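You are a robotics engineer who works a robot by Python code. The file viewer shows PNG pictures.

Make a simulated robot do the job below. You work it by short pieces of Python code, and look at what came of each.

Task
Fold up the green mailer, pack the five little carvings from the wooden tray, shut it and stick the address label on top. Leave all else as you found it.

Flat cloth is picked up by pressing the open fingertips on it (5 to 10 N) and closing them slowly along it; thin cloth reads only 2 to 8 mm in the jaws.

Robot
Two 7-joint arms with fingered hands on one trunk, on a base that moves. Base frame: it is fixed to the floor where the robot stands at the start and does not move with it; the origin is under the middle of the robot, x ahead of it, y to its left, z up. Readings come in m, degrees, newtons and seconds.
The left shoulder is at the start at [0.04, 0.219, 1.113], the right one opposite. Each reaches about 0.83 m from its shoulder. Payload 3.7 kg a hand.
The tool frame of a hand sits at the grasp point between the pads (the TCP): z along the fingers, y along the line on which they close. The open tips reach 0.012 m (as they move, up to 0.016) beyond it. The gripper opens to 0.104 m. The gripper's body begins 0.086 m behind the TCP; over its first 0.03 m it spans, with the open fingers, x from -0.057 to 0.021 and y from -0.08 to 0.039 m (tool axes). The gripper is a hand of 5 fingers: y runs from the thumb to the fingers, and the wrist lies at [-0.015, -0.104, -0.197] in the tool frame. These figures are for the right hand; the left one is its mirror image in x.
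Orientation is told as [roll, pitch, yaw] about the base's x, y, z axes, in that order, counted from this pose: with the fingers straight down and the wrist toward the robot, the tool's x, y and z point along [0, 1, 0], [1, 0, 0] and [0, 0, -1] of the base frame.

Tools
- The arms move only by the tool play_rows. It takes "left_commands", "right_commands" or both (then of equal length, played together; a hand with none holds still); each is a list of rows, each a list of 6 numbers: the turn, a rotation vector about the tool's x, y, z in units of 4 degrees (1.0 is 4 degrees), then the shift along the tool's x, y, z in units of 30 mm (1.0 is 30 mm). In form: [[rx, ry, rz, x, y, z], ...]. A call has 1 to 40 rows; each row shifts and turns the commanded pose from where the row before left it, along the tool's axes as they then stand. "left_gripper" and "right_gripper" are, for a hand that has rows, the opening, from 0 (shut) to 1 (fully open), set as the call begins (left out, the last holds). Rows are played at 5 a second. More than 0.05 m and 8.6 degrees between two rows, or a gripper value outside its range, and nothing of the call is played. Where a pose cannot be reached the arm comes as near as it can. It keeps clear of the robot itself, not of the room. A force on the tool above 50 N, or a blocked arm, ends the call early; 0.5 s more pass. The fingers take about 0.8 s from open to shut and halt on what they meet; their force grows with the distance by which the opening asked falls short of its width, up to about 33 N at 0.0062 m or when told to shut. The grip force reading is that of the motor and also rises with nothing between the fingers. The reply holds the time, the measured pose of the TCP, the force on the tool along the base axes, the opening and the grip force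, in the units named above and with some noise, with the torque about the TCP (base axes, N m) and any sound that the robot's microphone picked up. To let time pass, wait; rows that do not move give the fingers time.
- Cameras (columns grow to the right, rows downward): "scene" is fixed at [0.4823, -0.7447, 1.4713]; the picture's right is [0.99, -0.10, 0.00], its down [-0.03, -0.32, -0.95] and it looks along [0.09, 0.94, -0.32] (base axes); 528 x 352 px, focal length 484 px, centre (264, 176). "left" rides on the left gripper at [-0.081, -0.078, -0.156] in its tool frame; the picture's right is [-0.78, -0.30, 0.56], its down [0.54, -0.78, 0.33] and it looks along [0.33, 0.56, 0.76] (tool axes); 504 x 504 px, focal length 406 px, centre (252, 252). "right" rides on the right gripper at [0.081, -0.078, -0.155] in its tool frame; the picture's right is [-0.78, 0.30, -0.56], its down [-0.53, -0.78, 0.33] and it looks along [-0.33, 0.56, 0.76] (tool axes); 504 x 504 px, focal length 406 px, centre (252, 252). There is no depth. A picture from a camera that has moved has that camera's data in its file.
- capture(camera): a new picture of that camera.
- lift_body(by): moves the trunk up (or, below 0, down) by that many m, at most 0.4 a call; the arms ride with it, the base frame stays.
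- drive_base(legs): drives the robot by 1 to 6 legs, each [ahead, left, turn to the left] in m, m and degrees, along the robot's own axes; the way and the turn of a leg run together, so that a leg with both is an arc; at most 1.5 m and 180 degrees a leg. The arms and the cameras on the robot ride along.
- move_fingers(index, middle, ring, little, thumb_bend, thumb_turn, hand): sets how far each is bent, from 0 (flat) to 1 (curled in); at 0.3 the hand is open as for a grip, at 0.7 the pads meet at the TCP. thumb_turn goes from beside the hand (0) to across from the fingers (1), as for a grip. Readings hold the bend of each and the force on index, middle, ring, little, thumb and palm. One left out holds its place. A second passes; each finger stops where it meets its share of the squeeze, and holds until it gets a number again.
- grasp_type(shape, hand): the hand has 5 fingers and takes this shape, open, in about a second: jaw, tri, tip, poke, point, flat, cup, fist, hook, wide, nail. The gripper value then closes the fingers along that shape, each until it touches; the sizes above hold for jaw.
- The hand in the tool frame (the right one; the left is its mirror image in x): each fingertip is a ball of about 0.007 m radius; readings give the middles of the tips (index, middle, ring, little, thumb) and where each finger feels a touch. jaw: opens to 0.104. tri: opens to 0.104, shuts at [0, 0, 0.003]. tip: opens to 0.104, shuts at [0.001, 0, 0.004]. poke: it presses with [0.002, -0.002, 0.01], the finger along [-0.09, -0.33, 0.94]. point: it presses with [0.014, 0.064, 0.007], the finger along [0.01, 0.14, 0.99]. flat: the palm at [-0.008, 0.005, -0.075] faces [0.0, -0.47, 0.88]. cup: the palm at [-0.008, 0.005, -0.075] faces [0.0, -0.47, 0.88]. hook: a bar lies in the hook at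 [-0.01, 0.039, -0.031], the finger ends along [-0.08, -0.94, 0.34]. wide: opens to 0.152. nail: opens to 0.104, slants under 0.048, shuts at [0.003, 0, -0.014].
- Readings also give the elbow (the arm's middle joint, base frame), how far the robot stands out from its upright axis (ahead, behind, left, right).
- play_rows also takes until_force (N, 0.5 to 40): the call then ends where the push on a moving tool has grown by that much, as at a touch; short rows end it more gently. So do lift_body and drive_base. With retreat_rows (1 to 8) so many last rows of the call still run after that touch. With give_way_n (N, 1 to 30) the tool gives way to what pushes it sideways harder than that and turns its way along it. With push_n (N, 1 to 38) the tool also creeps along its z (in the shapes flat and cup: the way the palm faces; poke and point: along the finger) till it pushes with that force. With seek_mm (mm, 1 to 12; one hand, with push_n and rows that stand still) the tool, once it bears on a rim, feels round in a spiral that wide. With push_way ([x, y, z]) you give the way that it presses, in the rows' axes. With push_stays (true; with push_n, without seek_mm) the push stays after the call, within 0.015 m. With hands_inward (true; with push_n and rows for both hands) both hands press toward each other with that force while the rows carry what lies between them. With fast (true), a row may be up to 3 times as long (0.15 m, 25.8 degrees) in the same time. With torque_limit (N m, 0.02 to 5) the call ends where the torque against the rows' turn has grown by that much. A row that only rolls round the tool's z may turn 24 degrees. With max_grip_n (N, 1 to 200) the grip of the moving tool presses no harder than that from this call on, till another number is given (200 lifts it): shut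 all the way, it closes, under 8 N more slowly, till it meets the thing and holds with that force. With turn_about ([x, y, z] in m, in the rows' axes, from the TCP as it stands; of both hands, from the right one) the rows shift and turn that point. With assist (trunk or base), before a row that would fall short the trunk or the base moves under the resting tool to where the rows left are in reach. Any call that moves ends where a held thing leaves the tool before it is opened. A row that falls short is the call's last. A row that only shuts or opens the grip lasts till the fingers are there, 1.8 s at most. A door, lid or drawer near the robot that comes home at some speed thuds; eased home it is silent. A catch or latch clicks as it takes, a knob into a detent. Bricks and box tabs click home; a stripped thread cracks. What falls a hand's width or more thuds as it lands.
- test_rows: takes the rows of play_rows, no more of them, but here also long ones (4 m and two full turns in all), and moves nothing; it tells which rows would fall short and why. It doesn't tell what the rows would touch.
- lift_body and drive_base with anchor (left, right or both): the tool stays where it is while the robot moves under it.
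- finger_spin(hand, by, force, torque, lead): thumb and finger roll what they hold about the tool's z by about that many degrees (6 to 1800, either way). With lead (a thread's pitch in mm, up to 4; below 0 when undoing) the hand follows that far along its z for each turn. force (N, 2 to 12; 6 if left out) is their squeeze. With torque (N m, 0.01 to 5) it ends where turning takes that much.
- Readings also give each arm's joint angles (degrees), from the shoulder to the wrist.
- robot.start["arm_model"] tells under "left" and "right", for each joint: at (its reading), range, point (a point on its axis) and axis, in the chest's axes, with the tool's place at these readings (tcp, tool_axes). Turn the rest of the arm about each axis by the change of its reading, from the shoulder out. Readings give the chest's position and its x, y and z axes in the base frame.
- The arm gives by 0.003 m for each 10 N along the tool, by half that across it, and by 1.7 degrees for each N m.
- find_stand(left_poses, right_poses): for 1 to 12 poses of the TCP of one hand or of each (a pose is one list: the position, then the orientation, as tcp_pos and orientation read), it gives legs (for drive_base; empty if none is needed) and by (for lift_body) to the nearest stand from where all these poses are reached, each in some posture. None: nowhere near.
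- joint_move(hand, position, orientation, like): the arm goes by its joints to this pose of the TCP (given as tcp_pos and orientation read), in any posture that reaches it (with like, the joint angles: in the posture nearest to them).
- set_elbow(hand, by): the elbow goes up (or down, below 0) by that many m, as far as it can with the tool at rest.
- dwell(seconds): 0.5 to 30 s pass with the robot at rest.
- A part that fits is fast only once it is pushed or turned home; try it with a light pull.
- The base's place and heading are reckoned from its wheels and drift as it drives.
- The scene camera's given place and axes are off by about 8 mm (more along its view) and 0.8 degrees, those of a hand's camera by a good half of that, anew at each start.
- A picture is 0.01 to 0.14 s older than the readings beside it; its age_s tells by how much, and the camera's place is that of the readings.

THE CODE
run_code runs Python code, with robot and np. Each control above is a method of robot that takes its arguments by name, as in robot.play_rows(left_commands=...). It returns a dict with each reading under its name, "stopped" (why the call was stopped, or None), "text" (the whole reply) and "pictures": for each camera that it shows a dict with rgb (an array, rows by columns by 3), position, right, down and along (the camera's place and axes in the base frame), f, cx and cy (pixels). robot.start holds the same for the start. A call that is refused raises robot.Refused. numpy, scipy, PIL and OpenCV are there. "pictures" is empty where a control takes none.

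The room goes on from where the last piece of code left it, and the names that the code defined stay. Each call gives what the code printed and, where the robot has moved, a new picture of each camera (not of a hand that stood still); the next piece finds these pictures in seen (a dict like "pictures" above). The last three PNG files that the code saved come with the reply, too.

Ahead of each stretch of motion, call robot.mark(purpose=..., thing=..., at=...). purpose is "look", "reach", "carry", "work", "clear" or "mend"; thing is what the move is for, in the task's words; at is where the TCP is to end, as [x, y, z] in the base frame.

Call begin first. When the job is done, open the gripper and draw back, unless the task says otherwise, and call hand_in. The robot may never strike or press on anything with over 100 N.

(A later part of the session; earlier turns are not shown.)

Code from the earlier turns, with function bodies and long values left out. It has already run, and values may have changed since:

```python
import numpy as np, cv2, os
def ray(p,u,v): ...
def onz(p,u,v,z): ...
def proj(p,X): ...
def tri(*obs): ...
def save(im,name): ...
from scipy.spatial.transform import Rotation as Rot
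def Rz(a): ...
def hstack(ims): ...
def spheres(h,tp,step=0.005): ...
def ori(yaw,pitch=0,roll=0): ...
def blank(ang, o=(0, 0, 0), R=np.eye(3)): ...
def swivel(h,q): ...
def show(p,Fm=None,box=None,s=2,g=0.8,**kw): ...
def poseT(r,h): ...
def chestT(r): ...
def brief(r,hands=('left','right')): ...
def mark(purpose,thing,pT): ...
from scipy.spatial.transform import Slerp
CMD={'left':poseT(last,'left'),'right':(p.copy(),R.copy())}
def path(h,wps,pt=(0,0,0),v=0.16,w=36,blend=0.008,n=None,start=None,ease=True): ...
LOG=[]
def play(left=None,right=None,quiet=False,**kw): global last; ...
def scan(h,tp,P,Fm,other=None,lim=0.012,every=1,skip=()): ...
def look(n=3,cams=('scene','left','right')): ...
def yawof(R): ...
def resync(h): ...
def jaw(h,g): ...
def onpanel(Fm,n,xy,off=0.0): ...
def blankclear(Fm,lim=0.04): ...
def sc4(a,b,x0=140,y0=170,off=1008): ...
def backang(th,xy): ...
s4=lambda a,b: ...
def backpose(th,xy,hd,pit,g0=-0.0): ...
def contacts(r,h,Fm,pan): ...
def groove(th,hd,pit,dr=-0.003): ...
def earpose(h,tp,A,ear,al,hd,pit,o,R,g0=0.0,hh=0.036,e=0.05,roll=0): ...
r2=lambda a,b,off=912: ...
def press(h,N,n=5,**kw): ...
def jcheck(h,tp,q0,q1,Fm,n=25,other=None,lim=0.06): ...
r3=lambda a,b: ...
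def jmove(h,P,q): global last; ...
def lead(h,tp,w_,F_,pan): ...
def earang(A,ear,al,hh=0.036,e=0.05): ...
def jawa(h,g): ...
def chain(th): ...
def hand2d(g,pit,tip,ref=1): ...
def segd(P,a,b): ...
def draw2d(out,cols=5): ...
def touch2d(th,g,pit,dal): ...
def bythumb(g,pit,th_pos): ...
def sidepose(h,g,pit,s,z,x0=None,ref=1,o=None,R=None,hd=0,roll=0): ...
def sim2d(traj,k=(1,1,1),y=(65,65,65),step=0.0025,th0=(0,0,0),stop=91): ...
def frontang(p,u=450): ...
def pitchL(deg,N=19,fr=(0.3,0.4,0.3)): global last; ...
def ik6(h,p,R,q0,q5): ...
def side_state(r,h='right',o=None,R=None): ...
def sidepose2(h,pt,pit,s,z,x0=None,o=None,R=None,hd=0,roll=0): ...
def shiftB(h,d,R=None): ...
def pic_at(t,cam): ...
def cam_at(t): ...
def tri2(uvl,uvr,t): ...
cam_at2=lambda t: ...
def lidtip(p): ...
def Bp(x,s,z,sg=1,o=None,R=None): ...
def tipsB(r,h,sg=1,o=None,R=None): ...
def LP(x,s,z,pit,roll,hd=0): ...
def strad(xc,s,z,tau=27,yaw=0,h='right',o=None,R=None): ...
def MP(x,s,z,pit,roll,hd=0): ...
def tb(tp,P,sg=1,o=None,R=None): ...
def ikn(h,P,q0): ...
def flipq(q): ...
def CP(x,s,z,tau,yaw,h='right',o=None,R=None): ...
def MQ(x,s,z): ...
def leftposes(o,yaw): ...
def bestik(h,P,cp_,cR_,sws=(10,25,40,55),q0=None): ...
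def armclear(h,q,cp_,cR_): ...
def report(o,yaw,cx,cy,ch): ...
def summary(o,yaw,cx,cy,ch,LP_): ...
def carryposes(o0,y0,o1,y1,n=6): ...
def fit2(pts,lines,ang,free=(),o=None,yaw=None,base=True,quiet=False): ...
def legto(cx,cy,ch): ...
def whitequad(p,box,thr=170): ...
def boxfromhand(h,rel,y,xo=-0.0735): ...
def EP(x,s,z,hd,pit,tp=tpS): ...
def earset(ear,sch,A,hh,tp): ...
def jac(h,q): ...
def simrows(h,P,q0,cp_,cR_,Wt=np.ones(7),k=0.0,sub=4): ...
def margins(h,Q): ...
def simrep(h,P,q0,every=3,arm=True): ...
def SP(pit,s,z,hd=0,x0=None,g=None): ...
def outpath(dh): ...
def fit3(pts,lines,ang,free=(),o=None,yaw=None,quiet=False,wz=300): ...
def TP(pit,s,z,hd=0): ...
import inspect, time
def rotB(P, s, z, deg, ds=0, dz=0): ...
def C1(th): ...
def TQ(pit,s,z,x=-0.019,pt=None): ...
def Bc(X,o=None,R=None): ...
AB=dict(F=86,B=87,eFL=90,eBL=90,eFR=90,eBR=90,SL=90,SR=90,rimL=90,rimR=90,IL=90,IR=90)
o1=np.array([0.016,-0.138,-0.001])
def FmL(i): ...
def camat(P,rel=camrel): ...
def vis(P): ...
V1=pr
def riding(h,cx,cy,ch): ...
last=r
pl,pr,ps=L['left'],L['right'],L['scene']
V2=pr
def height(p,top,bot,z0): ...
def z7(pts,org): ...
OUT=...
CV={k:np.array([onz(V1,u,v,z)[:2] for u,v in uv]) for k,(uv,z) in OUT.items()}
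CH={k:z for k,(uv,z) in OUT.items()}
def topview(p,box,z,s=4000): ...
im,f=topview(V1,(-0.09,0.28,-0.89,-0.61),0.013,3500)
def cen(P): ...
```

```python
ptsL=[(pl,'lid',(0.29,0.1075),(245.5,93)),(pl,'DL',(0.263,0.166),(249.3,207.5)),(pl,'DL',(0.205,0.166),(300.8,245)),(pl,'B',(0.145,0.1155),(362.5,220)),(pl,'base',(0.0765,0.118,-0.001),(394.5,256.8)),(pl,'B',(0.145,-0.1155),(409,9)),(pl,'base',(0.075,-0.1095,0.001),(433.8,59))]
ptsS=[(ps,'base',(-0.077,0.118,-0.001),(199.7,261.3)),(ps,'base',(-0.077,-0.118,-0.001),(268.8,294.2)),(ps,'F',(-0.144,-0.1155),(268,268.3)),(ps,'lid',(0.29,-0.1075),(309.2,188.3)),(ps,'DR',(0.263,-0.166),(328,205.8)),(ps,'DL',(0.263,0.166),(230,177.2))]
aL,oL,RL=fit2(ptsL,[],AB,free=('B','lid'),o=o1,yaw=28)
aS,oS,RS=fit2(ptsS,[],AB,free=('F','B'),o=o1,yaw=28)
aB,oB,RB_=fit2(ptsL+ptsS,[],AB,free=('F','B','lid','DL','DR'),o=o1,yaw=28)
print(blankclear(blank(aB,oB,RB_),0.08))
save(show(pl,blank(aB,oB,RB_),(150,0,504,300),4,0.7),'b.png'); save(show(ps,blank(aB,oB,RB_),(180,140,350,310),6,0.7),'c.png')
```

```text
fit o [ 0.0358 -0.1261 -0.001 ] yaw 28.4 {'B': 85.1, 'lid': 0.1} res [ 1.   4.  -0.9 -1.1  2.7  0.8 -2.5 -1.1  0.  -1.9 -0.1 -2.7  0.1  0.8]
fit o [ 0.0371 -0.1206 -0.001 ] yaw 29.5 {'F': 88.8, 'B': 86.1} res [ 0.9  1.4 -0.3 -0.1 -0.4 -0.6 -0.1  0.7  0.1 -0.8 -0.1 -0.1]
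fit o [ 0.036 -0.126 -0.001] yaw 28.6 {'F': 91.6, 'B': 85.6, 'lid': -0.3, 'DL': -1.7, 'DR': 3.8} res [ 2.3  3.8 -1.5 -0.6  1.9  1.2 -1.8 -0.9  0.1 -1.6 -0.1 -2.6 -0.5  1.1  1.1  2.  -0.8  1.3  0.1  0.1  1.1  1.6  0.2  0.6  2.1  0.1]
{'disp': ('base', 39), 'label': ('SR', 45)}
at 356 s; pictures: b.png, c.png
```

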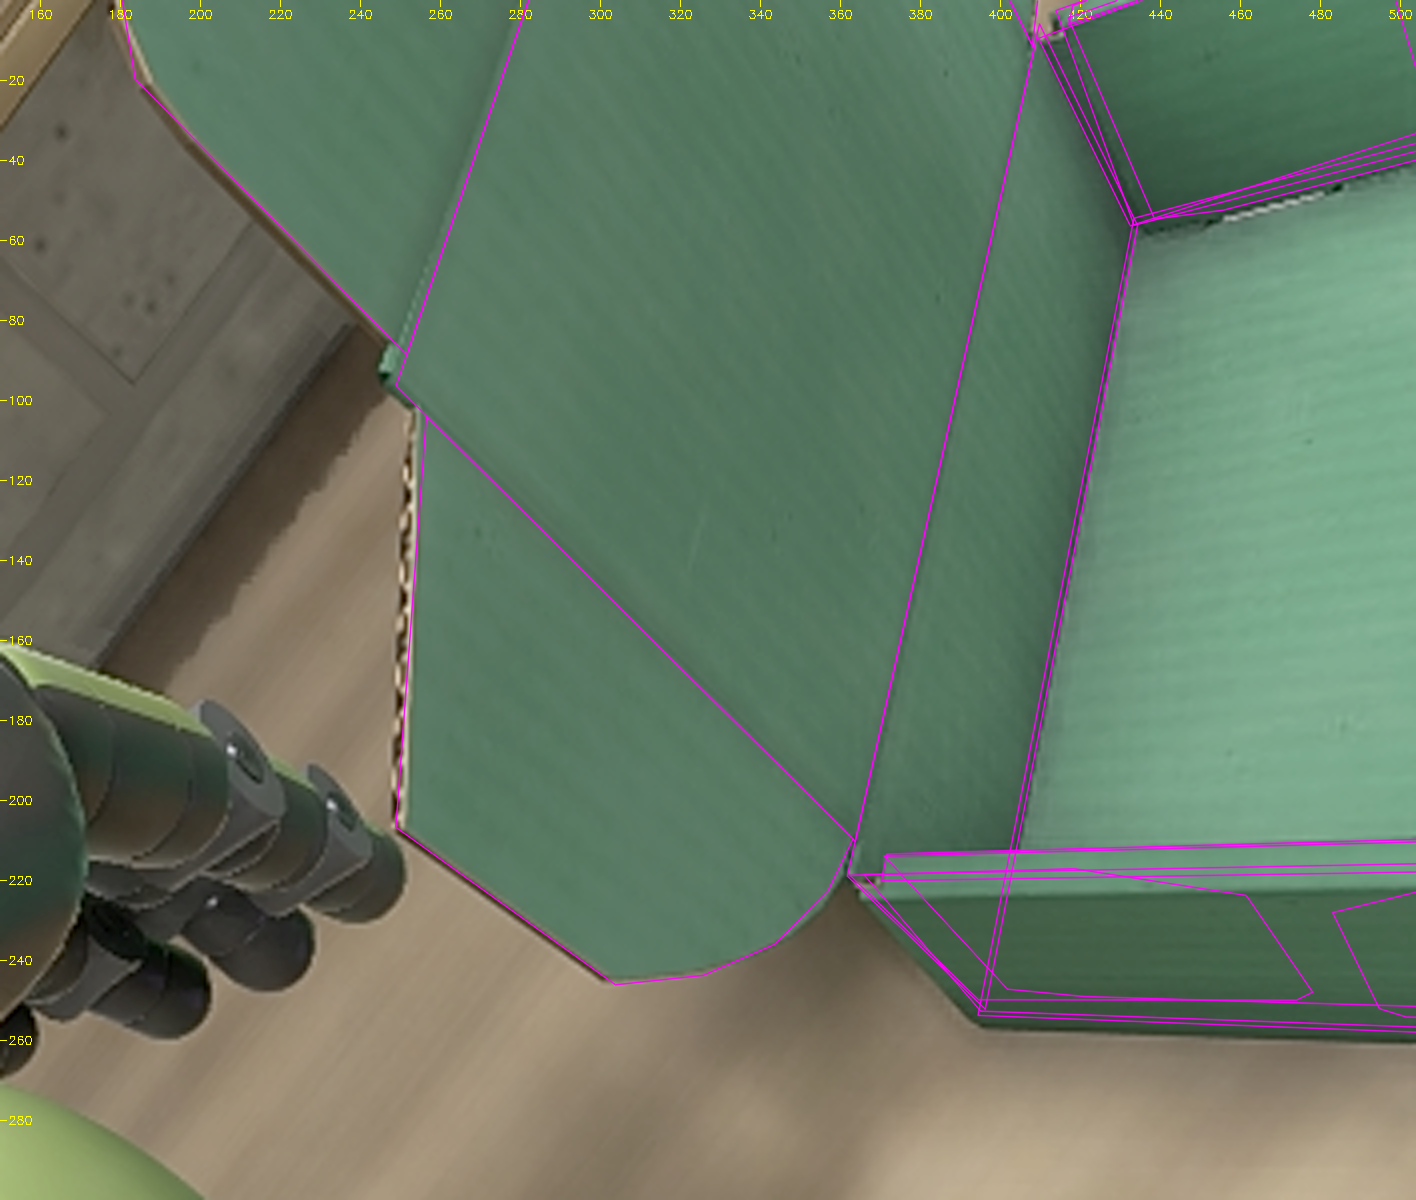

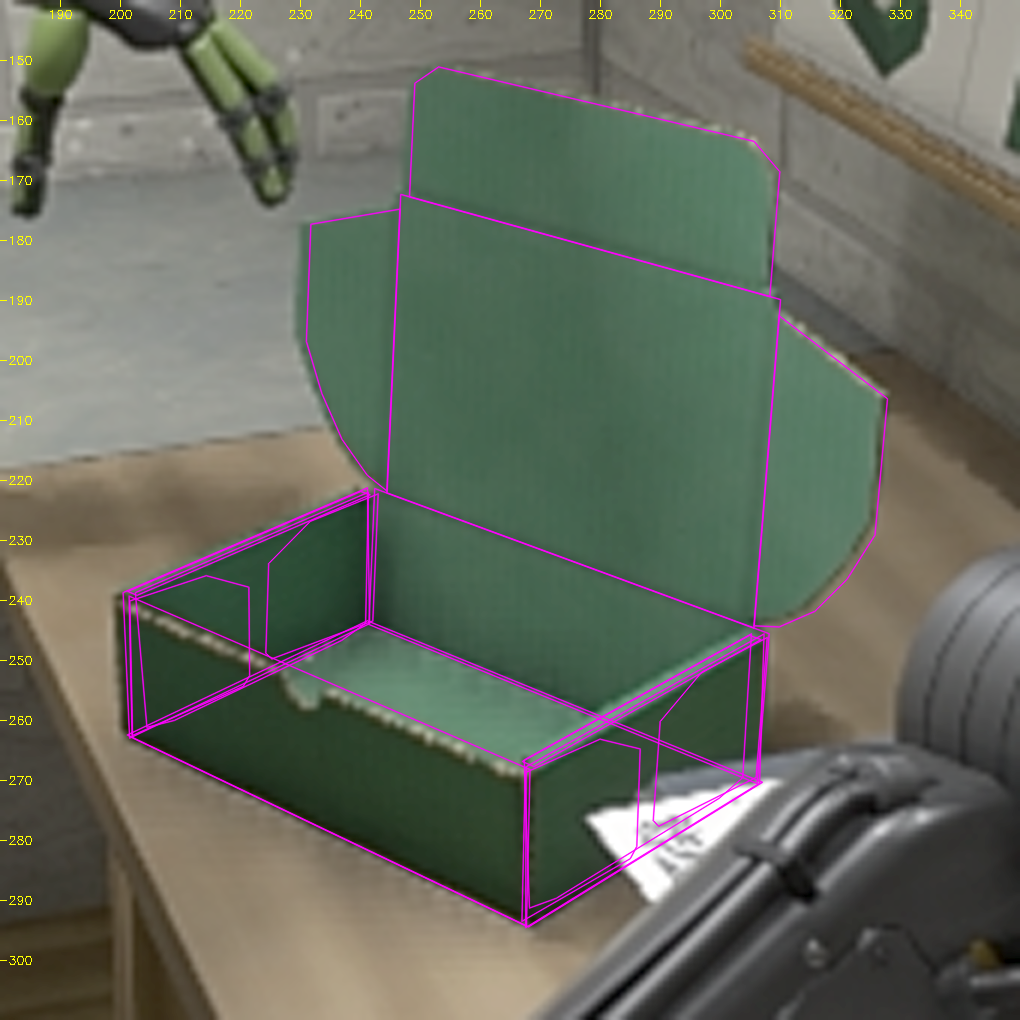

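```python
BO=np.array([0.036,-0.126,-0.001]); BR=Rz(28.6); AB.update(F=86.5,B=85.5)
def resamp(P,d=0.001):
    out=[]
    for a,b in zip(P,np.roll(P,-1,0)):
        n=max(1,int(np.linalg.norm(b-a)/d)); out+=[a+(b-a)*k/n for k in range(n)]
    return np.array(out)
def grasp(P,hd,x0,r=0.007):
    # x0: offset of the thumb line from the centroid along tool x. returns TCP xy, width, contacts
    c,_=cen(P); ex=np.array([-np.sin(np.radians(hd)),np.cos(np.radians(hd))]); ey=np.array([ex[1],-ex[0]])
    Q=resamp(P)-c; X=Q@ex-x0; Y=Q@ey; out=[]
    for xf,sg in ((0.006,1),(-0.011,1),(-0.027,1),(0,-1)):
        m=np.abs(X-xf)<r
        if not m.any(): out.append((np.nan,np.nan)); continue
        y=sg*Y[m]+np.sqrt(r*r-(X[m]-xf)**2); i=y.argmax(); out.append((sg*y[i],np.degrees(np.arcsin((xf-X[m][i])/r))))
    out=np.array(out); yf=np.nanmax(out[:3,0]); yt=out[3,0]
    return c+ex*x0+ey*(yf+yt)/2, yf-yt-2*r, out
for k,hs,xs in (('leaf',(8,12,16),(-0.012,-0.009,-0.006,0,0.003)),('fish',(-8,-4,0),(0.003,0.007,0.011)),('heart',(55,62,70),(-0.002,0.002,0.005)),('star',(4,8,12,16),(-0.002,0,0.002,0.004)),('owl',(-60,-70,-80),(-0.008,-0.004,0))):
    for hd in hs:
        for x0 in xs:
            c,w_,o_=grasp(CV[k],hd,x0); print(k,hd,x0,np.round(c,4),'w',round(w_*1000),'y',np.round(o_[:,0]*1000),'ang',np.round(o_[:,1]))
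```

```text
leaf 8 -0.012 [ 0.1457 -0.783 ] w 47 y [ 33.  26.  19. -28.] ang [ 18.   4. -40.  17.]
leaf 8 -0.009 [ 0.145 -0.78 ] w 44 y [ 31.  26.  21. -27.] ang [ 28.   3. -41.  18.]
leaf 8 -0.006 [ 0.1442 -0.7771] w 42 y [ 29.  27.  24. -26.] ang [ 31. -39. -42.  19.]
leaf 8 0 [ 0.1435 -0.7711] w 47 y [ 27.  32.  26. -29.] ang [ -5. -24.   4. -25.]
leaf 8 0.003 [ 0.1426 -0.7682] w 50 y [ 28.  33.  26. -31.] ang [ -5.   1.   4. -23.]
leaf 12 -0.012 [ 0.1451 -0.783 ] w 47 y [ 31.  24.  17. -30.] ang [ 25.  -3. -47.  20.]
leaf 12 -0.009 [ 0.1443 -0.7801] w 44 y [ 30.  25.  20. -29.] ang [ 27. -48. -46.  22.]
leaf 12 -0.006 [ 0.1435 -0.7772] w 42 y [ 28.  28.  23. -27.] ang [ 29. -46. -37.  23.]
leaf 12 0 [ 0.1439 -0.7709] w 46 y [ 28.  32.  24. -28.] ang [ -9.  -9.  -2. -22.]
leaf 12 0.003 [ 0.1426 -0.7682] w 47 y [ 29.  32.  24. -29.] ang [ -9.  16.  -3. -21.]
leaf 16 -0.012 [ 0.1446 -0.7831] w 47 y [ 30.  23.  16. -31.] ang [ 24.  -2. -46.   6.]
leaf 16 -0.009 [ 0.1437 -0.7802] w 45 y [ 29.  26.  19. -30.] ang [ 25. -47. -51.  24.]
leaf 16 -0.006 [ 0.1437 -0.7771] w 44 y [ 27.  29.  21. -29.] ang [ 26. -50. -26.  26.]
leaf 16 0 [ 0.144  -0.7708] w 45 y [ 29.  32.  22. -27.] ang [-13.   5.  -9. -18.]
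leaf 16 0.003 [ 0.1421 -0.7682] w 45 y [ 30.  31.  23. -28.] ang [-12.  23.  -2. -18.]
fish -8 0.003 [ 0.0568 -0.731 ] w 36 y [ 25.  23.  17. -25.] ang [  1. -15. -30.   3.]
fish -8 0.007 [ 0.0573 -0.727 ] w 36 y [ 25.  25.  19. -25.] ang [  0. -14. -28.   3.]
fish -8 0.011 [ 0.0581 -0.7231] w 37 y [ 25.  25.  21. -25.] ang [ -1.   3. -17.   3.]
fish -4 0.003 [ 0.057 -0.731] w 37 y [ 26.  23.  16. -25.] ang [ -5. -22. -32.   1.]
fish -4 0.007 [ 0.0575 -0.727 ] w 37 y [ 26.  25.  18. -25.] ang [  2. -20. -28.   1.]
fish -4 0.011 [ 0.0579 -0.723 ] w 37 y [ 26.  25.  20. -25.] ang [ 10.  -3. -17.   1.]
fish 0 0.003 [ 0.0572 -0.731 ] w 38 y [ 26.  23.  15. -25.] ang [ -3. -28. -34.   7.]
fish 0 0.007 [ 0.0577 -0.727 ] w 38 y [ 27.  25.  18. -25.] ang [ -4.  -9. -37.   7.]
fish 0 0.011 [ 0.0578 -0.723 ] w 37 y [ 26.  25.  20. -24.] ang [ 13. -10. -25.   7.]
heart 55 -0.002 [-0.0131 -0.701 ] w 50 y [ 35.  31.   3. -29.] ang [  5. -26. -79.  -9.]
heart 55 0.002 [-0.0165 -0.699 ] w 49 y [ 34.  33.  14. -29.] ang [ 20. -25. -70.   7.]
heart 55 0.005 [-0.0189 -0.6971] w 49 y [ 32.  34.  21. -29.] ang [ 31. -25. -57.   6.]
heart 62 -0.002 [-0.0132 -0.7005] w 49 y [ 35.  31.   1. -29.] ang [ 14. -33. -81.  -5.]
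heart 62 0.002 [-0.0169 -0.6991] w 49 y [ 33.  34.  16. -29.] ang [ 24. -30. -72.  -7.]
heart 62 0.005 [-0.0193 -0.6971] w 49 y [ 31.  35.  22. -29.] ang [ 25.  -4. -54.  10.]
heart 70 -0.002 [-0.0137 -0.7008] w 48 y [ 33.  33.  nan -29.] ang [ 22. -32.  nan   4.]
heart 70 0.002 [-0.0173 -0.6991] w 49 y [ 32.  34.  18. -29.] ang [ 21.  -6. -66.   3.]
heart 70 0.005 [-0.02   -0.6977] w 49 y [ 30.  34.  25. -29.] ang [ 52.  -9. -61.   2.]
star 4 -0.002 [-0.0129 -0.8353] w 45 y [ 35.  19.  19. -24.] ang [  6.   5. -28. -20.]
star 4 0 [-0.0137 -0.8334] w 45 y [ 34.  19.  19. -25.] ang [ 23. -54. -11. -20.]
star 4 0.002 [-0.0148 -0.8314] w 44 y [ 33.  22.  19. -26.] ang [ 43. -58.   5. -19.]
star 4 0.004 [-0.0168 -0.8296] w 42 y [ 30.  25.  19. -26.] ang [ 64. -54.   5. -19.]
star 8 -0.002 [-0.0132 -0.835 ] w 45 y [ 34.  18.  17. -24.] ang [ 23.  -4. -21.  11.]
star 8 0 [-0.014  -0.8331] w 43 y [ 33.  21.  18. -24.] ang [ 43. -61.  -4. -13.]
star 8 0.002 [-0.0159 -0.8313] w 41 y [ 30.  24.  18. -25.] ang [ 62. -62.  -4. -13.]
star 8 0.004 [-0.0178 -0.8296] w 39 y [ 27.  28.  18. -25.] ang [ 60. -63.  -4. -13.]
star 12 -0.002 [-0.014  -0.8348] w 44 y [ 33.  19.  15. -25.] ang [ 42. -68. -15.  18.]
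star 12 0 [-0.0153 -0.8331] w 41 y [ 31.  23.  16. -24.] ang [ 52. -64.  -7.  18.]
star 12 0.002 [-0.017  -0.8314] w 38 y [ 28.  27.  16. -24.] ang [ 54. -60.  -7. -15.]
star 12 0.004 [-0.0161 -0.8291] w 42 y [ 25.  31.  16. -25.] ang [ 57. -65.  -7. -16.]
star 16 -0.002 [-0.0154 -0.835 ] w 43 y [ 31.  21.  14. -26.] ang [ 49. -69. -11.  23.]
star 16 0 [-0.0168 -0.8332] w 39 y [ 28.  26.  14. -25.] ang [ 50. -67. -11.  24.]
star 16 0.002 [-0.0158 -0.8309] w 41 y [ 26.  31.  14. -24.] ang [ 50. -66. -10.  25.]
star 16 0.004 [-0.015  -0.8286] w 43 y [ 24.  33.  15. -24.] ang [ 51. -39. -10.  -9.]
owl -60 -0.008 [ 0.2042 -0.6803] w 50 y [ 30.  21.   5. -34.] ang [-35. -37. -63.  12.]
owl -60 -0.004 [ 0.2085 -0.6798] w 52 y [ 32.  24.  12. -34.] ang [-30. -31. -39.  10.]
owl -60 0 [ 0.2129 -0.6794] w 54 y [ 35.  25.  15. -33.] ang [-34. -21. -33.  27.]
owl -70 -0.008 [ 0.2041 -0.679 ] w 46 y [ 28.  22.   9. -32.] ang [ -9. -28. -56.  -2.]
owl -70 -0.004 [ 0.2081 -0.6785] w 46 y [ 29.  24.  15. -32.] ang [-27. -26. -58.  14.]
owl -70 0 [ 0.2124 -0.6786] w 47 y [ 31.  26.  18. -30.] ang [-26. -24. -25.  23.]
owl -80 -0.008 [ 0.2042 -0.6785] w 44 y [ 28.  24.  13. -30.] ang [ -4. -19. -45.   7.]
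owl -80 -0.004 [ 0.2082 -0.6782] w 43 y [ 28.  25.  17. -30.] ang [ -6. -19. -41.   6.]
owl -80 0 [ 0.2123 -0.6779] w 43 y [ 28.  26.  21. -29.] ang [  1. -19. -38.   4.]
at 356 s; pictures: none, as the robot has not moved
```

```python
from scipy.optimize import differential_evolution
GR={'leaf':(13,-0.007),'fish':(-5,0.009),'heart':(60,0.001),'star':(12,0.002),'owl':(-82,-0.002)}
IT={}
for k,(hd,x0) in GR.items():
    c,w_,o_=grasp(CV[k],hd,x0); R=ori(hd); P=(CV[k]-c)@R[:2,:2]   # tool x,y
    g=(w_+0.008)/0.104; tp=jaw('right',g); tp[:,2]+=np.array([0.001,0.001,0,0.004,0]); sp,nm=spheres('right',tp,0.008)
    IT[k]=dict(c=c,w=w_,hd=hd,P=P,Pd=resamp(P,0.005),sp=sp,h=CH[k]-0.001)
def placed(k,x,y,dl,pit,dense=True):
    R=ori(dl,pit); I=IT[k]; z=0.0125+abs(np.sin(np.radians(pit)))*(I['w']/2+0.007)
    return np.array([x,y,z]),R,np.array([x,y])+I['Pd' if dense else 'P']@ori(dl)[:2,:2].T
def sdpoly(Q,P):
    a=P[None]; b=np.roll(P,-1,0)[None]; q=Q[:,None]; t=np.clip(((q-a)*(b-a)).sum(-1)/((b-a)**2).sum(-1),0,1)
    d=np.linalg.norm(q-a-t[...,None]*(b-a),axis=-1).min(1)
    ins=((((a[...,1]>q[...,1])!=(b[...,1]>q[...,1]))&(q[...,0]<(b[...,0]-a[...,0])*(q[...,1]-a[...,1])/(b[...,1]-a[...,1]+1e-12)+a[...,0])).sum(1)%2)==1
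    return np.where(ins,-d,d)
def walld(X,r):
    x,y,z=X.T
    f=np.where(z<0.067,x+0.075+0.06*z,np.hypot(np.maximum(x+0.079,0),z-0.067)); b=0.075+0.078*z-x
    s=np.where(z<0.0715,0.1095-abs(y),np.hypot(np.maximum(0.1095-abs(y),0),z-0.0715))
    b=np.where(z<0.28,b,1)
    return np.minimum(np.minimum(f,b),s)-r
def evalL(order,v,rep=False):
    prev=[]; ms=[]
    for i,k in enumerate(order):
        x,y,dl,pit=v[4*i:4*i+4]; p,R,Pd=placed(k,x,y,dl,pit); sp=IT[k]['sp']; X=p+sp[:,:3]@R.T
        mw=walld(X,sp[:,3]).min()
        mi=min(Pd[:,0].min()+0.075-0.010,0.075-Pd[:,0].max(),0.1095-abs(Pd[:,1]).max()-0.004)
        mo=mf=0.02; low=X[:,2]-sp[:,3]<0.018
        for kk,Pp,Ppd in prev:
            mo=min(mo,sdpoly(Pd,Pp).min()+0.001)
            d=sdpoly(X[low,:2],Pp); dz=np.maximum(X[low,2]-IT[kk]['h'],0); mf=min(mf,(np.where(d>0,np.hypot(d,dz),dz+d*(dz==0))-sp[low,3]).min()+0.002)
        prev.append((k,placed(k,x,y,dl,pit,False)[2],Pd)); ms+=[mw,mi,mo,mf]
        if rep: print(k,np.round([x,y],4),round(dl),round(pit),'wall,item-wall,item-item,finger-item',np.round(np.array([mw,mi,mo,mf])*1000,1))
    ms=np.array(ms)*1000
    return np.log(np.exp(-ms/1.0).sum())*1.0+0.02*np.abs(v[3::4]).sum()
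from scipy.optimize import minimize
import itertools
def solveL(order,init):
    sc=np.tile([0.01,0.01,10,5],5); lo=np.tile([-0.05,-0.085,-14,-9],5); hi=np.tile([0.05,0.085,45,9],5)
    s=minimize(lambda u:evalL(order,u*sc),np.array(init).ravel()/sc,method='L-BFGS-B',bounds=list(zip(lo/sc,hi/sc)),options=dict(eps=1e-2,maxiter=40))
    return s.fun,s.x*sc
t0=time.time(); RES=[]
slotsF=[(-0.028,0.07,0,6),(-0.028,0.005,0,6),(-0.025,-0.06,20,4)]; slotsB=[(0.035,0.055,0,-6),(0.035,-0.04,0,-6)]
for fr in (('owl','heart','star'),('owl','star','heart'),('heart','owl','star')):
  for bk in (('leaf','fish'),('fish','leaf')):
    for first in 'FB':
        order=fr+bk if first=='F' else bk+fr; init=slotsF+slotsB if first=='F' else slotsB+slotsF
        f_,v=solveL(order,init); RES.append((f_,order,v)); print(round(f_,2),order,round(time.time()-t0))
RES.sort(key=lambda t:t[0]); evalL(RES[0][1],RES[0][2],True); evalL(RES[1][1],RES[1][2],True)
```

```text
-4.06 ('owl', 'heart', 'star', 'leaf', 'fish') 16
-1.39 ('leaf', 'fish', 'owl', 'heart', 'star') 25
-4.0 ('owl', 'heart', 'star', 'fish', 'leaf') 31
0.37 ('fish', 'leaf', 'owl', 'heart', 'star') 42
-4.12 ('owl', 'star', 'heart', 'leaf', 'fish') 55
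-0.9 ('leaf', 'fish', 'owl', 'star', 'heart') 65
-4.91 ('owl', 'star', 'heart', 'fish', 'leaf') 74
-0.48 ('fish', 'leaf', 'owl', 'star', 'heart') 83
-4.5 ('heart', 'owl', 'star', 'leaf', 'fish') 94
3.9 ('leaf', 'fish', 'heart', 'owl', 'star') 100
-0.45 ('heart', 'owl', 'star', 'fish', 'leaf') 112
5.21 ('fish', 'leaf', 'heart', 'owl', 'star') 127
owl [-0.0306  0.0453] 28 6 wall,item-wall,item-item,finger-item [ 8.3  8.  20.  20. ]
star [-0.0236 -0.0113] -7 1 wall,item-wall,item-item,finger-item [13.7 14.7  8.3 20. ]
heart [-0.0282 -0.0663] 31 1 wall,item-wall,item-item,finger-item [ 8.9  7.3  8.7 14. ]
fish [0.0251 0.0629] -14 -8 wall,item-wall,item-item,finger-item [ 9.   8.  11.   7.6]
leaf [ 0.0253 -0.0451] -14 -9 wall,item-wall,item-item,finger-item [ 7.3 23.4  7.8  7.3]
heart [-0.0241  0.072 ] 6 4 wall,item-wall,item-item,finger-item [ 8.1  7.6 20.  20. ]
owl [-0.0279 -0.0067] -2 5 wall,item-wall,item-item,finger-item [ 7.  14.  15.8 20. ]
star [-0.0277 -0.0683] 34 4 wall,item-wall,item-item,finger-item [11.9  7.9  8.5 12.7]
leaf [0.023  0.0363] -4 -9 wall,item-wall,item-item,finger-item [ 7.  12.4  7.   7.8]
fish [ 0.0229 -0.0435] -1 -7 wall,item-wall,item-item,finger-item [7.9 7.6 8.4 7.5]
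at 356 s; pictures: none, as the robot has not moved
```

```python
for order in (('star','owl','heart','leaf','fish'),('star','owl','heart','fish','leaf'),('star','heart','owl','leaf','fish')):
    f_,v=solveL(order,slotsF+slotsB); RES.append((f_,order,v)); print(round(f_,2),order); evalL(order,v,True)
def drawL(order,v):
    im=np.full((700,1000,3),230,np.uint8); f=lambda P:np.stack([500-np.asarray(P)[...,1]*4000,350-np.asarray(P)[...,0]*4000],-1).astype(np.int32)
    cv2.polylines(im,[f([(-.075,-.1095),(.075,-.1095),(.075,.1095),(-.075,.1095)])],True,(0,120,0),3)
    for i,k in enumerate(order):
        p,R,P=placed(k,*v[4*i:4*i+4],False); cv2.polylines(im,[f(P)],True,(150,50,0),2)
        for t in jaw('right',(IT[k]['w']+0.008)/0.104): cv2.circle(im,tuple(f((p+R@t)[:2]).tolist()),28,(0,0,255),1)
    return im
save(hstack([drawL(*RES[-3][1:]),drawL(*RES[-2][1:])]),'a.png')
```

```text
-5.46 ('star', 'owl', 'heart', 'leaf', 'fish')
star [-0.0273  0.0717] -6 5 wall,item-wall,item-item,finger-item [10.1 10.6 20.  20. ]
owl [-0.0271  0.0001] 3 5 wall,item-wall,item-item,finger-item [ 7.8 15.8 13.3 20. ]
heart [-0.0265 -0.0644] 26 3 wall,item-wall,item-item,finger-item [ 9.1  9.8 15.  19.7]
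leaf [0.0242 0.0408] -14 -9 wall,item-wall,item-item,finger-item [8.4 9.3 8.6 8.7]
fish [ 0.0256 -0.0406] -10 -8 wall,item-wall,item-item,finger-item [7.9 9.  9.1 7.8]
-2.77 ('star', 'owl', 'heart', 'fish', 'leaf')
star [-0.0318  0.0756] 2 6 wall,item-wall,item-item,finger-item [ 5.5  5.5 20.  20. ]
owl [-0.0278  0.005 ] 0 6 wall,item-wall,item-item,finger-item [ 7.2 14.6 13.  20. ]
heart [-0.0287 -0.0651] 20 4 wall,item-wall,item-item,finger-item [ 5.6 10.  19.5 20. ]
fish [0.0208 0.0577] -4 -6 wall,item-wall,item-item,finger-item [10.2 12.5  9.2  5.3]
leaf [ 0.0264 -0.0471] -14 -8 wall,item-wall,item-item,finger-item [ 5.1 22.   4.7  6.2]
-6.11 ('star', 'heart', 'owl', 'leaf', 'fish')
star [-0.0264  0.0739] -14 4 wall,item-wall,item-item,finger-item [11.7 10.2 20.  20. ]
heart [-0.0233  0.0049] -6 5 wall,item-wall,item-item,finger-item [ 8.9 17.4 13.4 20. ]
owl [-0.0299 -0.0666] 29 2 wall,item-wall,item-item,finger-item [ 9.   8.5  9.6 20. ]
leaf [0.0222 0.0387] -8 -9 wall,item-wall,item-item,finger-item [ 8.8 10.3  8.8 10.5]
fish [ 0.0251 -0.0368] -10 -9 wall,item-wall,item-item,finger-item [ 8.8 12.9  9.5  9.4]
at 356 s; pictures: a.png
```

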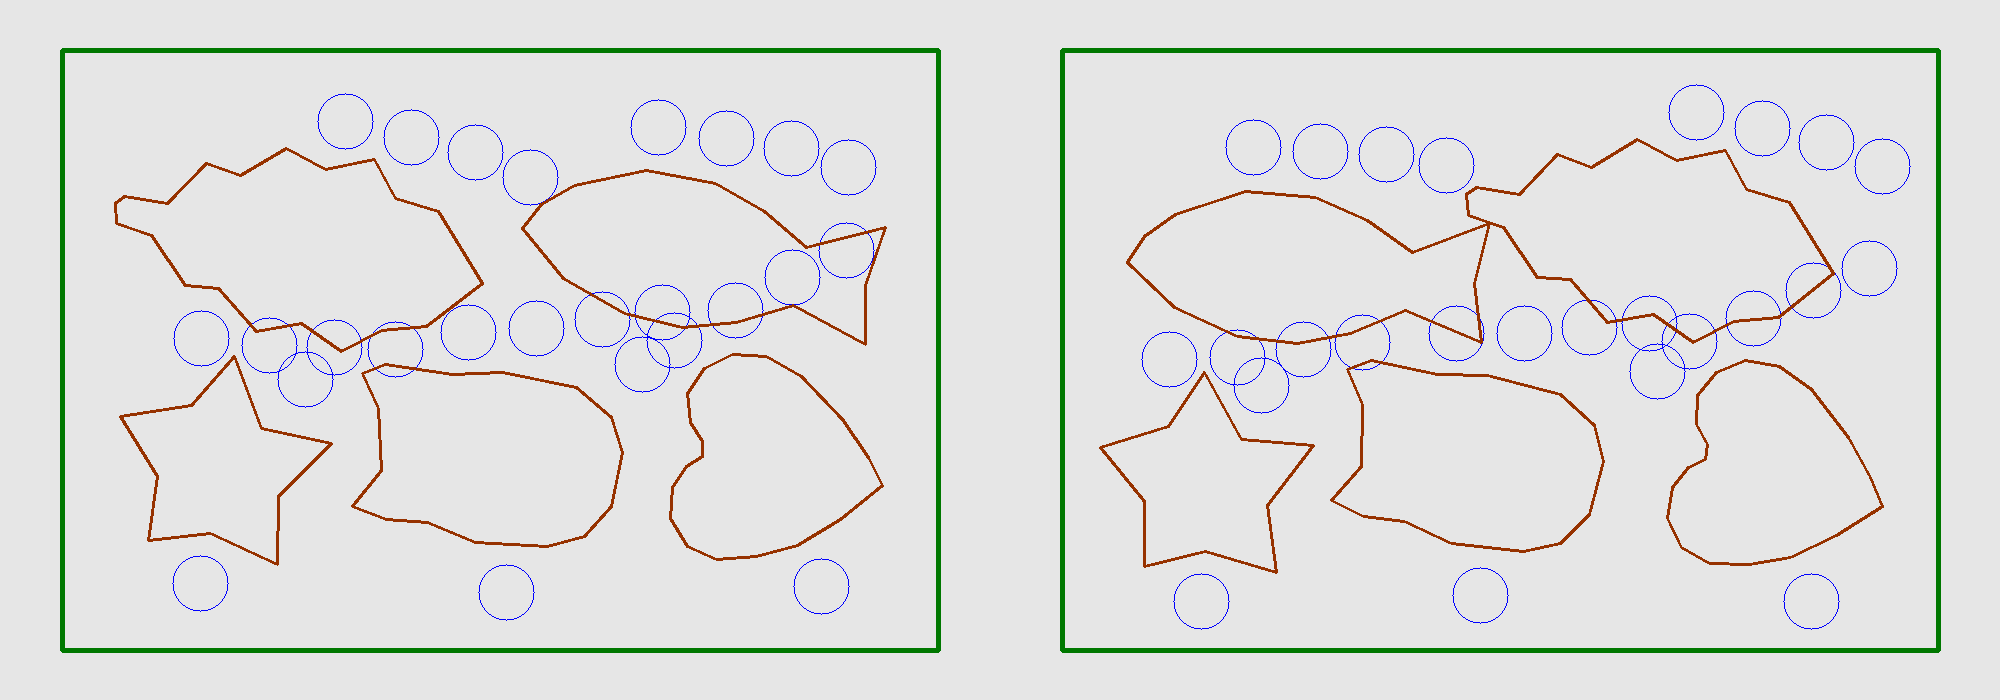

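```python
ORD=('star','owl','heart','leaf','fish'); VL=[t for t in RES if t[1]==ORD][0][2].copy()
PLC={k:VL[4*i:4*i+4].copy() for i,k in enumerate(ORD)}
def pickpose(k,z=0.0145): return (np.r_[IT[k]['c'],z],ori(IT[k]['hd']))
def placepose(k,dz=0.0):
    p,R,_=placed(k,*PLC[k]); return (BO+[0,0,0.001]+BR@p+[0,0,dz],BR@R)
def up(P,dz): return (P[0]+[0,0,dz],P[1])
def mid(Pa,Pb,X,s=0.5): return (np.array(X,float),Slerp([0,1],Rot.from_matrix([Pa[1],Pb[1]]))(s).as_matrix())
def carry(k,start,dz=0.012):
    G=placepose(k); top=(np.r_[G[0][:2],0.112],G[1])
    xm=min(start[0][0],0.03)*0.5
    wps=[up(start,0.045),mid(start,G,(0.5*start[0][0]+0.0,0.5*(start[0][1]-0.42)-0.02,0.115),0.3),mid(start,G,(xm-0.015,-0.33,0.135),0.8),top,up(G,dz)]
    return path('right',wps,v=0.22,w=38,blend=0.025,start=start)
def back(k,start,z=0.06):
    G=pickpose(k,z); top=(np.r_[start[0][:2],0.112],start[1])
    wps=[top,mid(start,G,(-0.015,-0.33,0.135),0.22),mid(start,G,(0.7*G[0][0],G[0][1]+0.09,0.11),0.88),G]
    return path('right',wps,v=0.22,w=38,blend=0.025,start=start)
cp,cR=chestT(last); q=np.array(last['right_joint angles']); FB=blank(AB,BO,BR)
P=path('right',[pickpose('star',0.06)],v=0.2); Q=simrows('right',P,q,cp,cR); q=Q[-1]; cur=P[-1]
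for i,k in enumerate(ORD):
    P=path('right',[pickpose(k)],start=cur); q=simrows('right',P,q,cp,cR)[-1]; print(k,'pick',np.round(q).astype(int),armclear('right',q,cp,cR))
    P=carry(k,P[-1]); Q=simrows('right',P,q,cp,cR); q=Q[-1]; print('   place',np.round(q).astype(int),'min margin',round(margins('right',Q).min()),len(P),min(armclear('right',q_,cp,cR)[1] for q_ in Q))
    scan('right',jaw('right',IT[k]['w']/0.104),P[2:],FB,lim=0.006)
    if i<4:
        P=back(ORD[i+1],P[-1]); Q=simrows('right',P,q,cp,cR); q=Q[-1]; cur=P[-1]; print('   back margin',round(margins('right',Q).min()),len(P))
```

```text
star pick [-28  44  50  96  66 -69 -25] ('table', 154, array([-0.39, -0.79,  0.16]))
   place [ 52  -9 -62  72  14 -87  56] min margin 4 23 106
   back margin 1 22
owl pick [ 63  40 -62  48  32 -92 103] ('table', 156, array([-0.1 , -0.66,  0.25]))
   place [ 65   9 -78  81  38 -76  57] min margin 7 22 124
   back margin 17 18
heart pick [ 51  97 -84  97 134 -37 -74] ('table', 156, array([-0.3 , -0.85,  0.37]))
   place [ 63  22 -74  85  51 -62  24] min margin 19 18 99
   back margin 21 20
leaf pick [ 47  80 -66  71  98 -34 -13] ('table', 156, array([-0.23, -0.82,  0.31]))
   place [ 63  -5 -81  69  16 -78  78] min margin 14 23 134
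   back margin 10 20
fish pick [ 41  93 -71 105  46 -36  62] ('table', 156, array([-0.28, -0.85,  0.36]))
   place [ 61  10 -77  79  19 -73  69] min margin 11 20 102
at 356 s; pictures: none, as the robot has not moved
```

```python
def simall(hN,q0=None,verbose=True):
    cp0,cR0=chestT(last); h0=yawof(cR0); cR_=Rz(hN-h0)@cR0; p,R=poseT(last,'right'); st=(cp0+Rz(hN-h0)@(p-cp0),Rz(hN-h0)@R)
    q=np.array(last['right_joint angles']) if q0 is None else q0
    P=path('right',[pickpose('star',0.06)],v=0.2,start=st); Q=simrows('right',P,q,cp0,cR_); q=Q[-1]; cur=P[-1]; out=[]
    for i,k in enumerate(ORD):
        P=path('right',[pickpose(k)],start=cur); q=simrows('right',P,q,cp0,cR_)[-1]; a=np.round(q).astype(int).tolist(); sw=round(swivel('right',q))
        P=carry(k,P[-1]); Q=simrows('right',P,q,cp0,cR_); q=Q[-1]; m=round(margins('right',Q).min()); b=np.round(q).astype(int).tolist(); m2=None
        if i<4:
            P=back(ORD[i+1],P[-1]); Q=simrows('right',P,q,cp0,cR_); q=Q[-1]; cur=P[-1]; m2=round(margins('right',Q).min())
        print('  ',k,a,'sw',sw,'->',b,m,m2)
for hN in (22,27,32):
    print(hN); simall(hN)
print(swivel('right',np.array(last['right_joint angles'])))
```

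```text
22
   star [-32, 38, 60, 97, 66, -73, -29] sw 49 -> [51, -3, -60, 78, 14, -90, 58] 2 1
   owl [59, 50, -60, 56, 36, -94, 107] sw 77 -> [63, 15, -76, 87, 37, -78, 60] 8 13
   heart [62, 105, -98, 99, 138, -36, -78] sw 120 -> [61, 29, -72, 91, 49, -63, 28] 15 16
   leaf [47, 89, -75, 74, 108, -27, -16] sw 113 -> [63, 2, -80, 75, 16, -81, 81] 10 6
   fish [43, 101, -79, 107, 42, -30, 70] sw 120 -> [61, 17, -76, 85, 19, -76, 73] 7 None
27
   star [-34, 33, 68, 97, 66, -75, -32] sw 47 -> [49, 3, -58, 83, 14, -93, 60] 1 1
   owl [53, 59, -57, 62, 38, -95, 109] sw 80 -> [61, 22, -73, 92, 35, -80, 62] 9 9
   heart [71, 112, -108, 100, 138, -37, -80] sw 120 -> [57, 35, -67, 96, 48, -64, 30] 12 12
   leaf [50, 96, -85, 76, 120, -22, -23] sw 121 -> [62, 9, -79, 80, 16, -85, 83] 6 2
   fish [46, 107, -87, 109, 37, -26, 78] sw 126 -> [59, 23, -74, 90, 18, -78, 75] 3 None
32
   star [-36, 29, 76, 96, 66, -78, -36] sw 45 -> [49, 9, -57, 89, 16, -95, 63] 1 1
   owl [46, 67, -53, 67, 43, -94, 112] sw 85 -> [58, 28, -70, 97, 34, -83, 63] 9 6
   heart [79, 120, -114, 101, 135, -39, -81] sw 118 -> [52, 41, -62, 101, 46, -66, 31] 8 9
   leaf [61, 103, -100, 77, 129, -20, -31] sw 125 -> [61, 15, -77, 86, 16, -87, 85] 2 1
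   fish [51, 113, -97, 110, 32, -22, 84] sw 131 -> [58, 30, -73, 95, 18, -80, 77] 1 None
53.417124793976214
at 356 s; pictures: none, as the robot has not moved
```

```python
def vias(Pt,Pb,sa=0.3,sb=0.8):
    # from tray pose Pt to box pose Pb
    x=Pt[0][0]; y=Pt[0][1]
    return [mid(Pt,Pb,(max(x*0.85+0.02,0.075),y+0.14,0.115),sa),mid(Pt,Pb,(0.075,-0.34,0.128),sb)]
def carry(k,start,dz=0.012):
    G=placepose(k); top=(np.r_[G[0][:2],0.112],G[1])
    return path('right',[up(start,0.04)]+vias(start,G)+[top,up(G,dz)],v=0.22,w=38,blend=0.025,start=start)
def back(k,start,z=0.06):
    G=pickpose(k,z); top=(np.r_[start[0][:2],0.112],start[1])
    return path('right',[top]+vias(G,start,0.2,0.75)[::-1]+[G],v=0.22,w=38,blend=0.025,start=start)
for hN in (16.8,22,27):
    print(hN); simall(hN)
```

```text
16.8
   star [-28, 44, 50, 96, 66, -69, -25] sw 53 -> [51, -10, -60, 72, 13, -87, 55] 13 1
   owl [53, 31, -25, 48, 1, -96, 90] sw 40 -> [49, 2, -55, 82, 20, -84, 41] 7 19
   heart [-24, 56, 30, 98, 90, -74, -56] sw 65 -> [47, 14, -49, 85, 38, -74, 11] 29 27
   leaf [11, 63, -2, 71, 71, -55, -16] sw 67 -> [49, -9, -60, 69, -3, -80, 62] 14 13
   fish [-19, 58, 19, 105, 43, -62, 28] sw 67 -> [47, 3, -55, 79, 4, -77, 52] 19 None
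22
   star [-32, 38, 60, 97, 66, -73, -29] sw 49 -> [50, -4, -59, 78, 13, -90, 57] 11 1
   owl [47, 41, -26, 56, 9, -99, 94] sw 48 -> [50, 10, -57, 87, 23, -86, 46] 6 19
   heart [-35, 52, 43, 99, 90, -75, -58] sw 66 -> [47, 22, -50, 91, 40, -74, 16] 30 29
   leaf [2, 88, -27, 74, 106, -28, -15] sw 110 -> [-65, 146, 55, 102, 43, -72, 128] 1 1
   fish [-45, 65, 35, 107, 47, -52, 38] sw 84 -> [-65, 146, 50, 100, 39, -59, 119] 1 None
27
   star [-34, 33, 68, 97, 66, -75, -32] sw 47 -> [49, 2, -57, 83, 13, -93, 59] 9 1
   owl [41, 51, -29, 62, 20, -100, 99] sw 59 -> [50, 17, -59, 92, 26, -86, 52] 7 14
   heart [52, 111, -96, 100, 153, -32, -91] sw 130 -> [47, 31, -53, 96, 42, -71, 22] 11 30
   leaf [31, 97, -69, 76, 127, -20, -27] sw 125 -> [51, 5, -63, 80, 3, -87, 71] 15 13
   fish [24, 108, -72, 109, 27, -22, 94] sw 135 -> [47, 18, -56, 90, 8, -81, 61] 16 None
at 356 s; pictures: none, as the robot has not moved
```

```python
cp,cR=chestT(last)
qs=np.array([51,-10,-60,72,13,-87,55.]); qs=ikn('right',placepose('star'),qs)
for sa,sb in ((0.2,0.75),(0.3,0.9),(0.35,1.0)):
    st=placepose('star'); G=pickpose('owl',0.06); top=(np.r_[st[0][:2],0.112],st[1])
    P=path('right',[top]+vias(G,st,sa,sb)[::-1]+[G],v=0.22,w=38,blend=0.025,start=st); print(sa,sb,len(P)); Q=simrep('right',P,qs,every=3,arm=False)
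```

```text
0.2 0.75 22
   0 [50, -10, -61, 71, 12, -85, 55] m 13 err 0 
   3 [57, -10, -56, 78, 16, -97, 53] m 13 err 0 
   6 [54, 5, -49, 95, 17, -108, 56] m 7 err 0 
   9 [50, 20, -40, 103, 19, -111, 57] m 4 err 0 
   12 [50, 25, -35, 96, 13, -114, 65] m 1 err 0 
   15 [53, 27, -32, 82, 8, -114, 74] m 1 err 0 
   18 [55, 30, -28, 65, 3, -109, 83] m 6 err 0 
   21 [55, 33, -25, 53, 2, -102, 88] m 13 err 0 
   21 [55, 33, -25, 53, 2, -102, 88] m 13 err 0 
0.3 0.9 24
   0 [50, -10, -61, 71, 12, -85, 55] m 13 err 0 
   3 [57, -10, -56, 78, 16, -97, 53] m 13 err 0 
   6 [54, 7, -49, 96, 21, -104, 50] m 11 err 0 
   9 [50, 23, -40, 104, 27, -104, 46] m 11 err 0 
   12 [49, 29, -35, 101, 22, -106, 54] m 9 err 0 
   15 [50, 30, -32, 90, 14, -109, 63] m 6 err 0 
   18 [54, 30, -30, 75, 8, -108, 73] m 7 err 0 
   21 [54, 33, -26, 60, 3, -105, 84] m 10 err 0 
   23 [55, 33, -25, 53, 2, -102, 88] m 13 err 0 
0.35 1.0 25
   0 [50, -10, -61, 71, 12, -85, 55] m 13 err 0 
   3 [57, -10, -56, 78, 17, -97, 53] m 13 err 0 
   6 [54, 8, -48, 96, 24, -102, 46] m 13 err 0 
   9 [50, 25, -38, 104, 33, -99, 37] m 16 err 0 
   12 [48, 31, -34, 101, 26, -102, 47] m 13 err 0 
   15 [49, 32, -32, 93, 18, -105, 58] m 10 err 0 
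   18 [53, 32, -30, 79, 11, -106, 68] m 9 err 0 
   21 [53, 33, -27, 66, 5, -106, 80] m 9 err 0 
   24 [55, 33, -25, 53, 2, -102, 88] m 13 err 0 
   24 [55, 33, -25, 53, 2, -102, 88] m 13 err 0
at 356 s; pictures: none, as the robot has not moved
```

```python
resync('right')
G=pickpose('star',0.055)
P=path('right',[G],v=0.2)
mark('reach','star carving',pickpose('star')[0])
r=play(right=P,right_gripper=0.46,max_grip_n=10)
V3=look(3,('right',))['right']
def overlay(p,box,z,ks,P=None,g=None,s=6000):
    im,f=topview(p,box,z,s)
    for k in ks: cv2.polylines(im,[f(CV[k]).astype(np.int32)],True,(255,0,255),1)
    if P is not None:
        for t in jaw('right',g): cv2.circle(im,tuple(f((P[0]+P[1]@t)[:2]).astype(int).tolist()),int(0.007*s),(0,255,255),1)
    return im
save(overlay(V3,(-0.075,0.045,-0.885,-0.775),0.0115,['star'],pickpose('star'),0.46),'a.png')
print(np.array(r['right_fingertips']))
```

```text
t 358.1 stopped: None
  right T [-0.0163 -0.8304  0.0548] [ 0.  -0.3 11.9] F [-0.5  0.1 -0.7] w 0.047 gf 0.1 ff [0.0, 0.1, 0.0, 0.1, 0.0, 0.1] q [-28, 47, 54, 98, 68, -74, -23] elb [-0.39 -0.79  0.17]
  > right joints allow a turn about the tool's z of: [100.0, -150.0]
  off plan right [ 0.7  1.  -0.2] 0.3
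[[ 0.007   0.0315  0.0041]
 [-0.0109  0.0309  0.0029]
 [-0.0276  0.0305  0.    ]
 [-0.0437  0.0339 -0.0114]
 [-0.0016 -0.031   0.0026]]
at 358 s; pictures: scene, right, a.png
```

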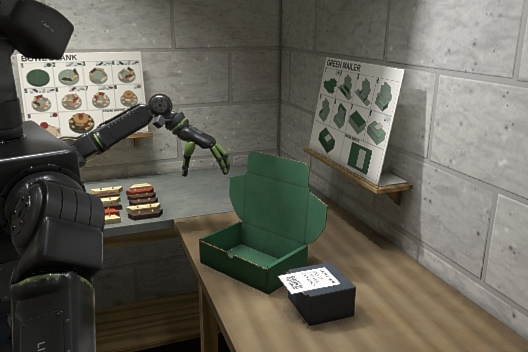

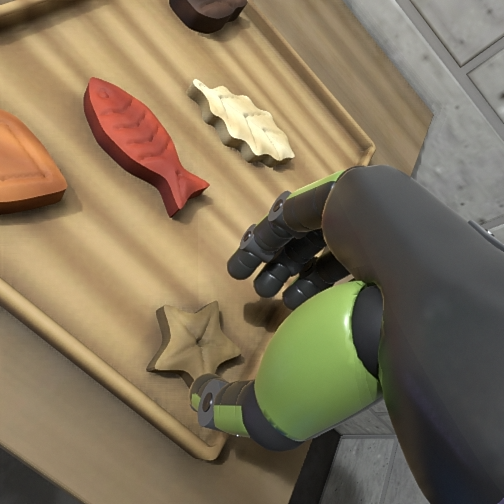

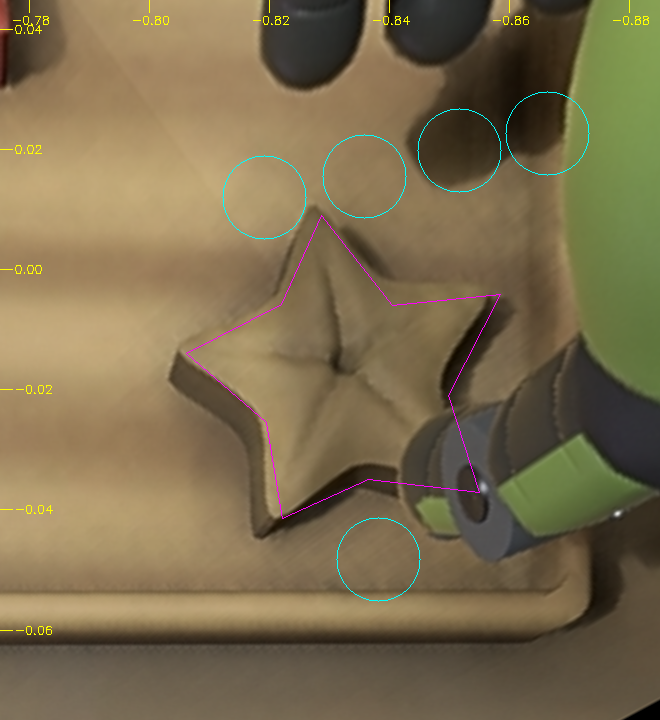

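```python
CV['star']=CV['star']+[0.0018,0.0005]; IT['star']['c']=np.array([-0.0143,-0.8305])
G=pickpose('star',0.0135)
P=path('right',[up(G,0.02),G],v=0.07,blend=0.005)
mark('reach','star carving',G[0])
r=play(right=P,until_force=3.5)
r=play(right=[CMD['right']]*3,right_gripper=0.0,max_grip_n=10)
print(np.array(r['right_fingertips']))
```

```text
t 360.5 stopped: None
  right T [-0.0134 -0.8297  0.0161] [-0.  -0.3 12. ] F [ 0.3 -0.7  0.9] w 0.047 gf 0.0 ff [0.1, 0.0, 0.0, 0.1, 1.3, 0.0] q [-27, 44, 49, 95, 66, -69, -26] elb [-0.39 -0.79  0.16]
  > right_touch: [-, -, -, -, [0.0008, -0.0396, -0.0012]]
  > right joints allow a turn about the tool's z of: [240.0, -150.0]
  off plan right [0.9 0.8 2.6] 0.3
t 361.8 stopped: None
  right T [-0.0136 -0.8296  0.0164] [ 0.  -0.2 12. ] F [-0.   0.6  1.6] w 0.0299 gf 0.0 ff [2.1, 1.4, 0.0, 0.0, 1.7, 0.1] q [-27, 44, 49, 95, 66, -69, -26] elb [-0.39 -0.79  0.16]
  > left_mean force: [-0.03, -0.12, -0.16]
  > right_mean force: [0.48, -0.08, 1.12]
  > right_touch: [[0.004, 0.0183, 0.0082], [-0.0061, 0.0162, 0.0041], -, -, [-0.0004, -0.0238, 0.0034]]
  > right joints allow a turn about the tool's z of: [240.0, -150.0]
  off plan right [0.7 0.9 2.9] 0.2
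[[ 0.0062  0.0191  0.004 ]
 [-0.0105  0.0189  0.0032]
 [-0.0271  0.0142  0.0005]
 [-0.0429  0.0139 -0.0111]
 [ 0.0001 -0.0299  0.0034]]
at 362 s; pictures: scene, right
```

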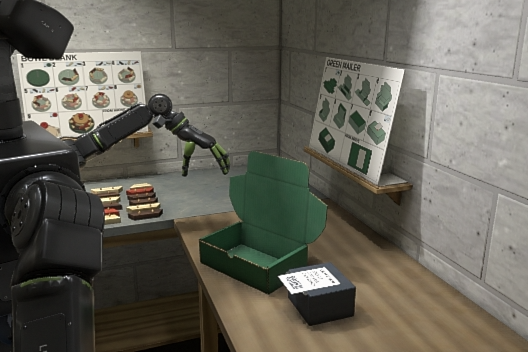

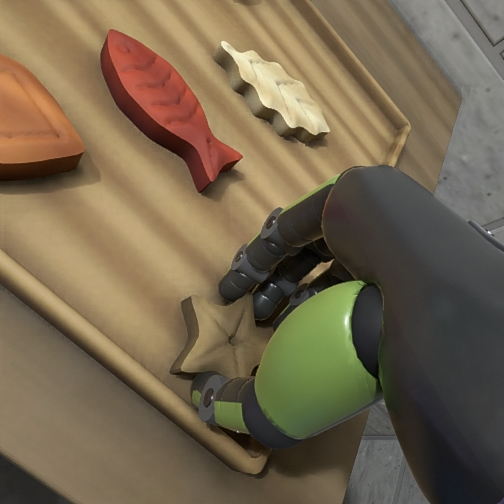

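```python
r=robot.dwell(seconds=0.5); last=r; LOG.append(r); brief(r,('right',)); print(np.array(r['right_fingertips']),r['right_bend'])
V=look(2,('right',))['right']; save(show(V,None,(130,230,330,480),4,0.7),'a.png')
```

```text
t 364.4 stopped: None
  right T [-0.014  -0.8292  0.0159] [-0.  -0.3 12. ] F [-0.7 -0.4  3.1] w 0.0144 gf 10.5 ff [12.9, 8.7, 1.7, 0.0, 14.0, 0.0] q [-27, 44, 49, 95, 66, -69, -26] elb [-0.39 -0.79  0.16]
  > left_mean force: [0.25, 0.18, -0.19]
  > right_mean force: [0.39, -0.23, 2.55]
  > right_touch: [[0.0041, 0.008, 0.007], [-0.0077, 0.0091, 0.0053], [-0.0271, -0.0025, 0.0007], -, [-0.0002, -0.0273, 0.0028]]
[[ 0.006   0.0107  0.0058]
 [-0.0123  0.0111  0.0054]
 [-0.0283  0.0019  0.0004]
 [-0.043   0.0024 -0.0118]
 [ 0.0006 -0.0316  0.0023]] [0.65, 0.66, 0.71, 0.71, 0.55, 1.0]
at 365 s; pictures: scene, right, a.png
```

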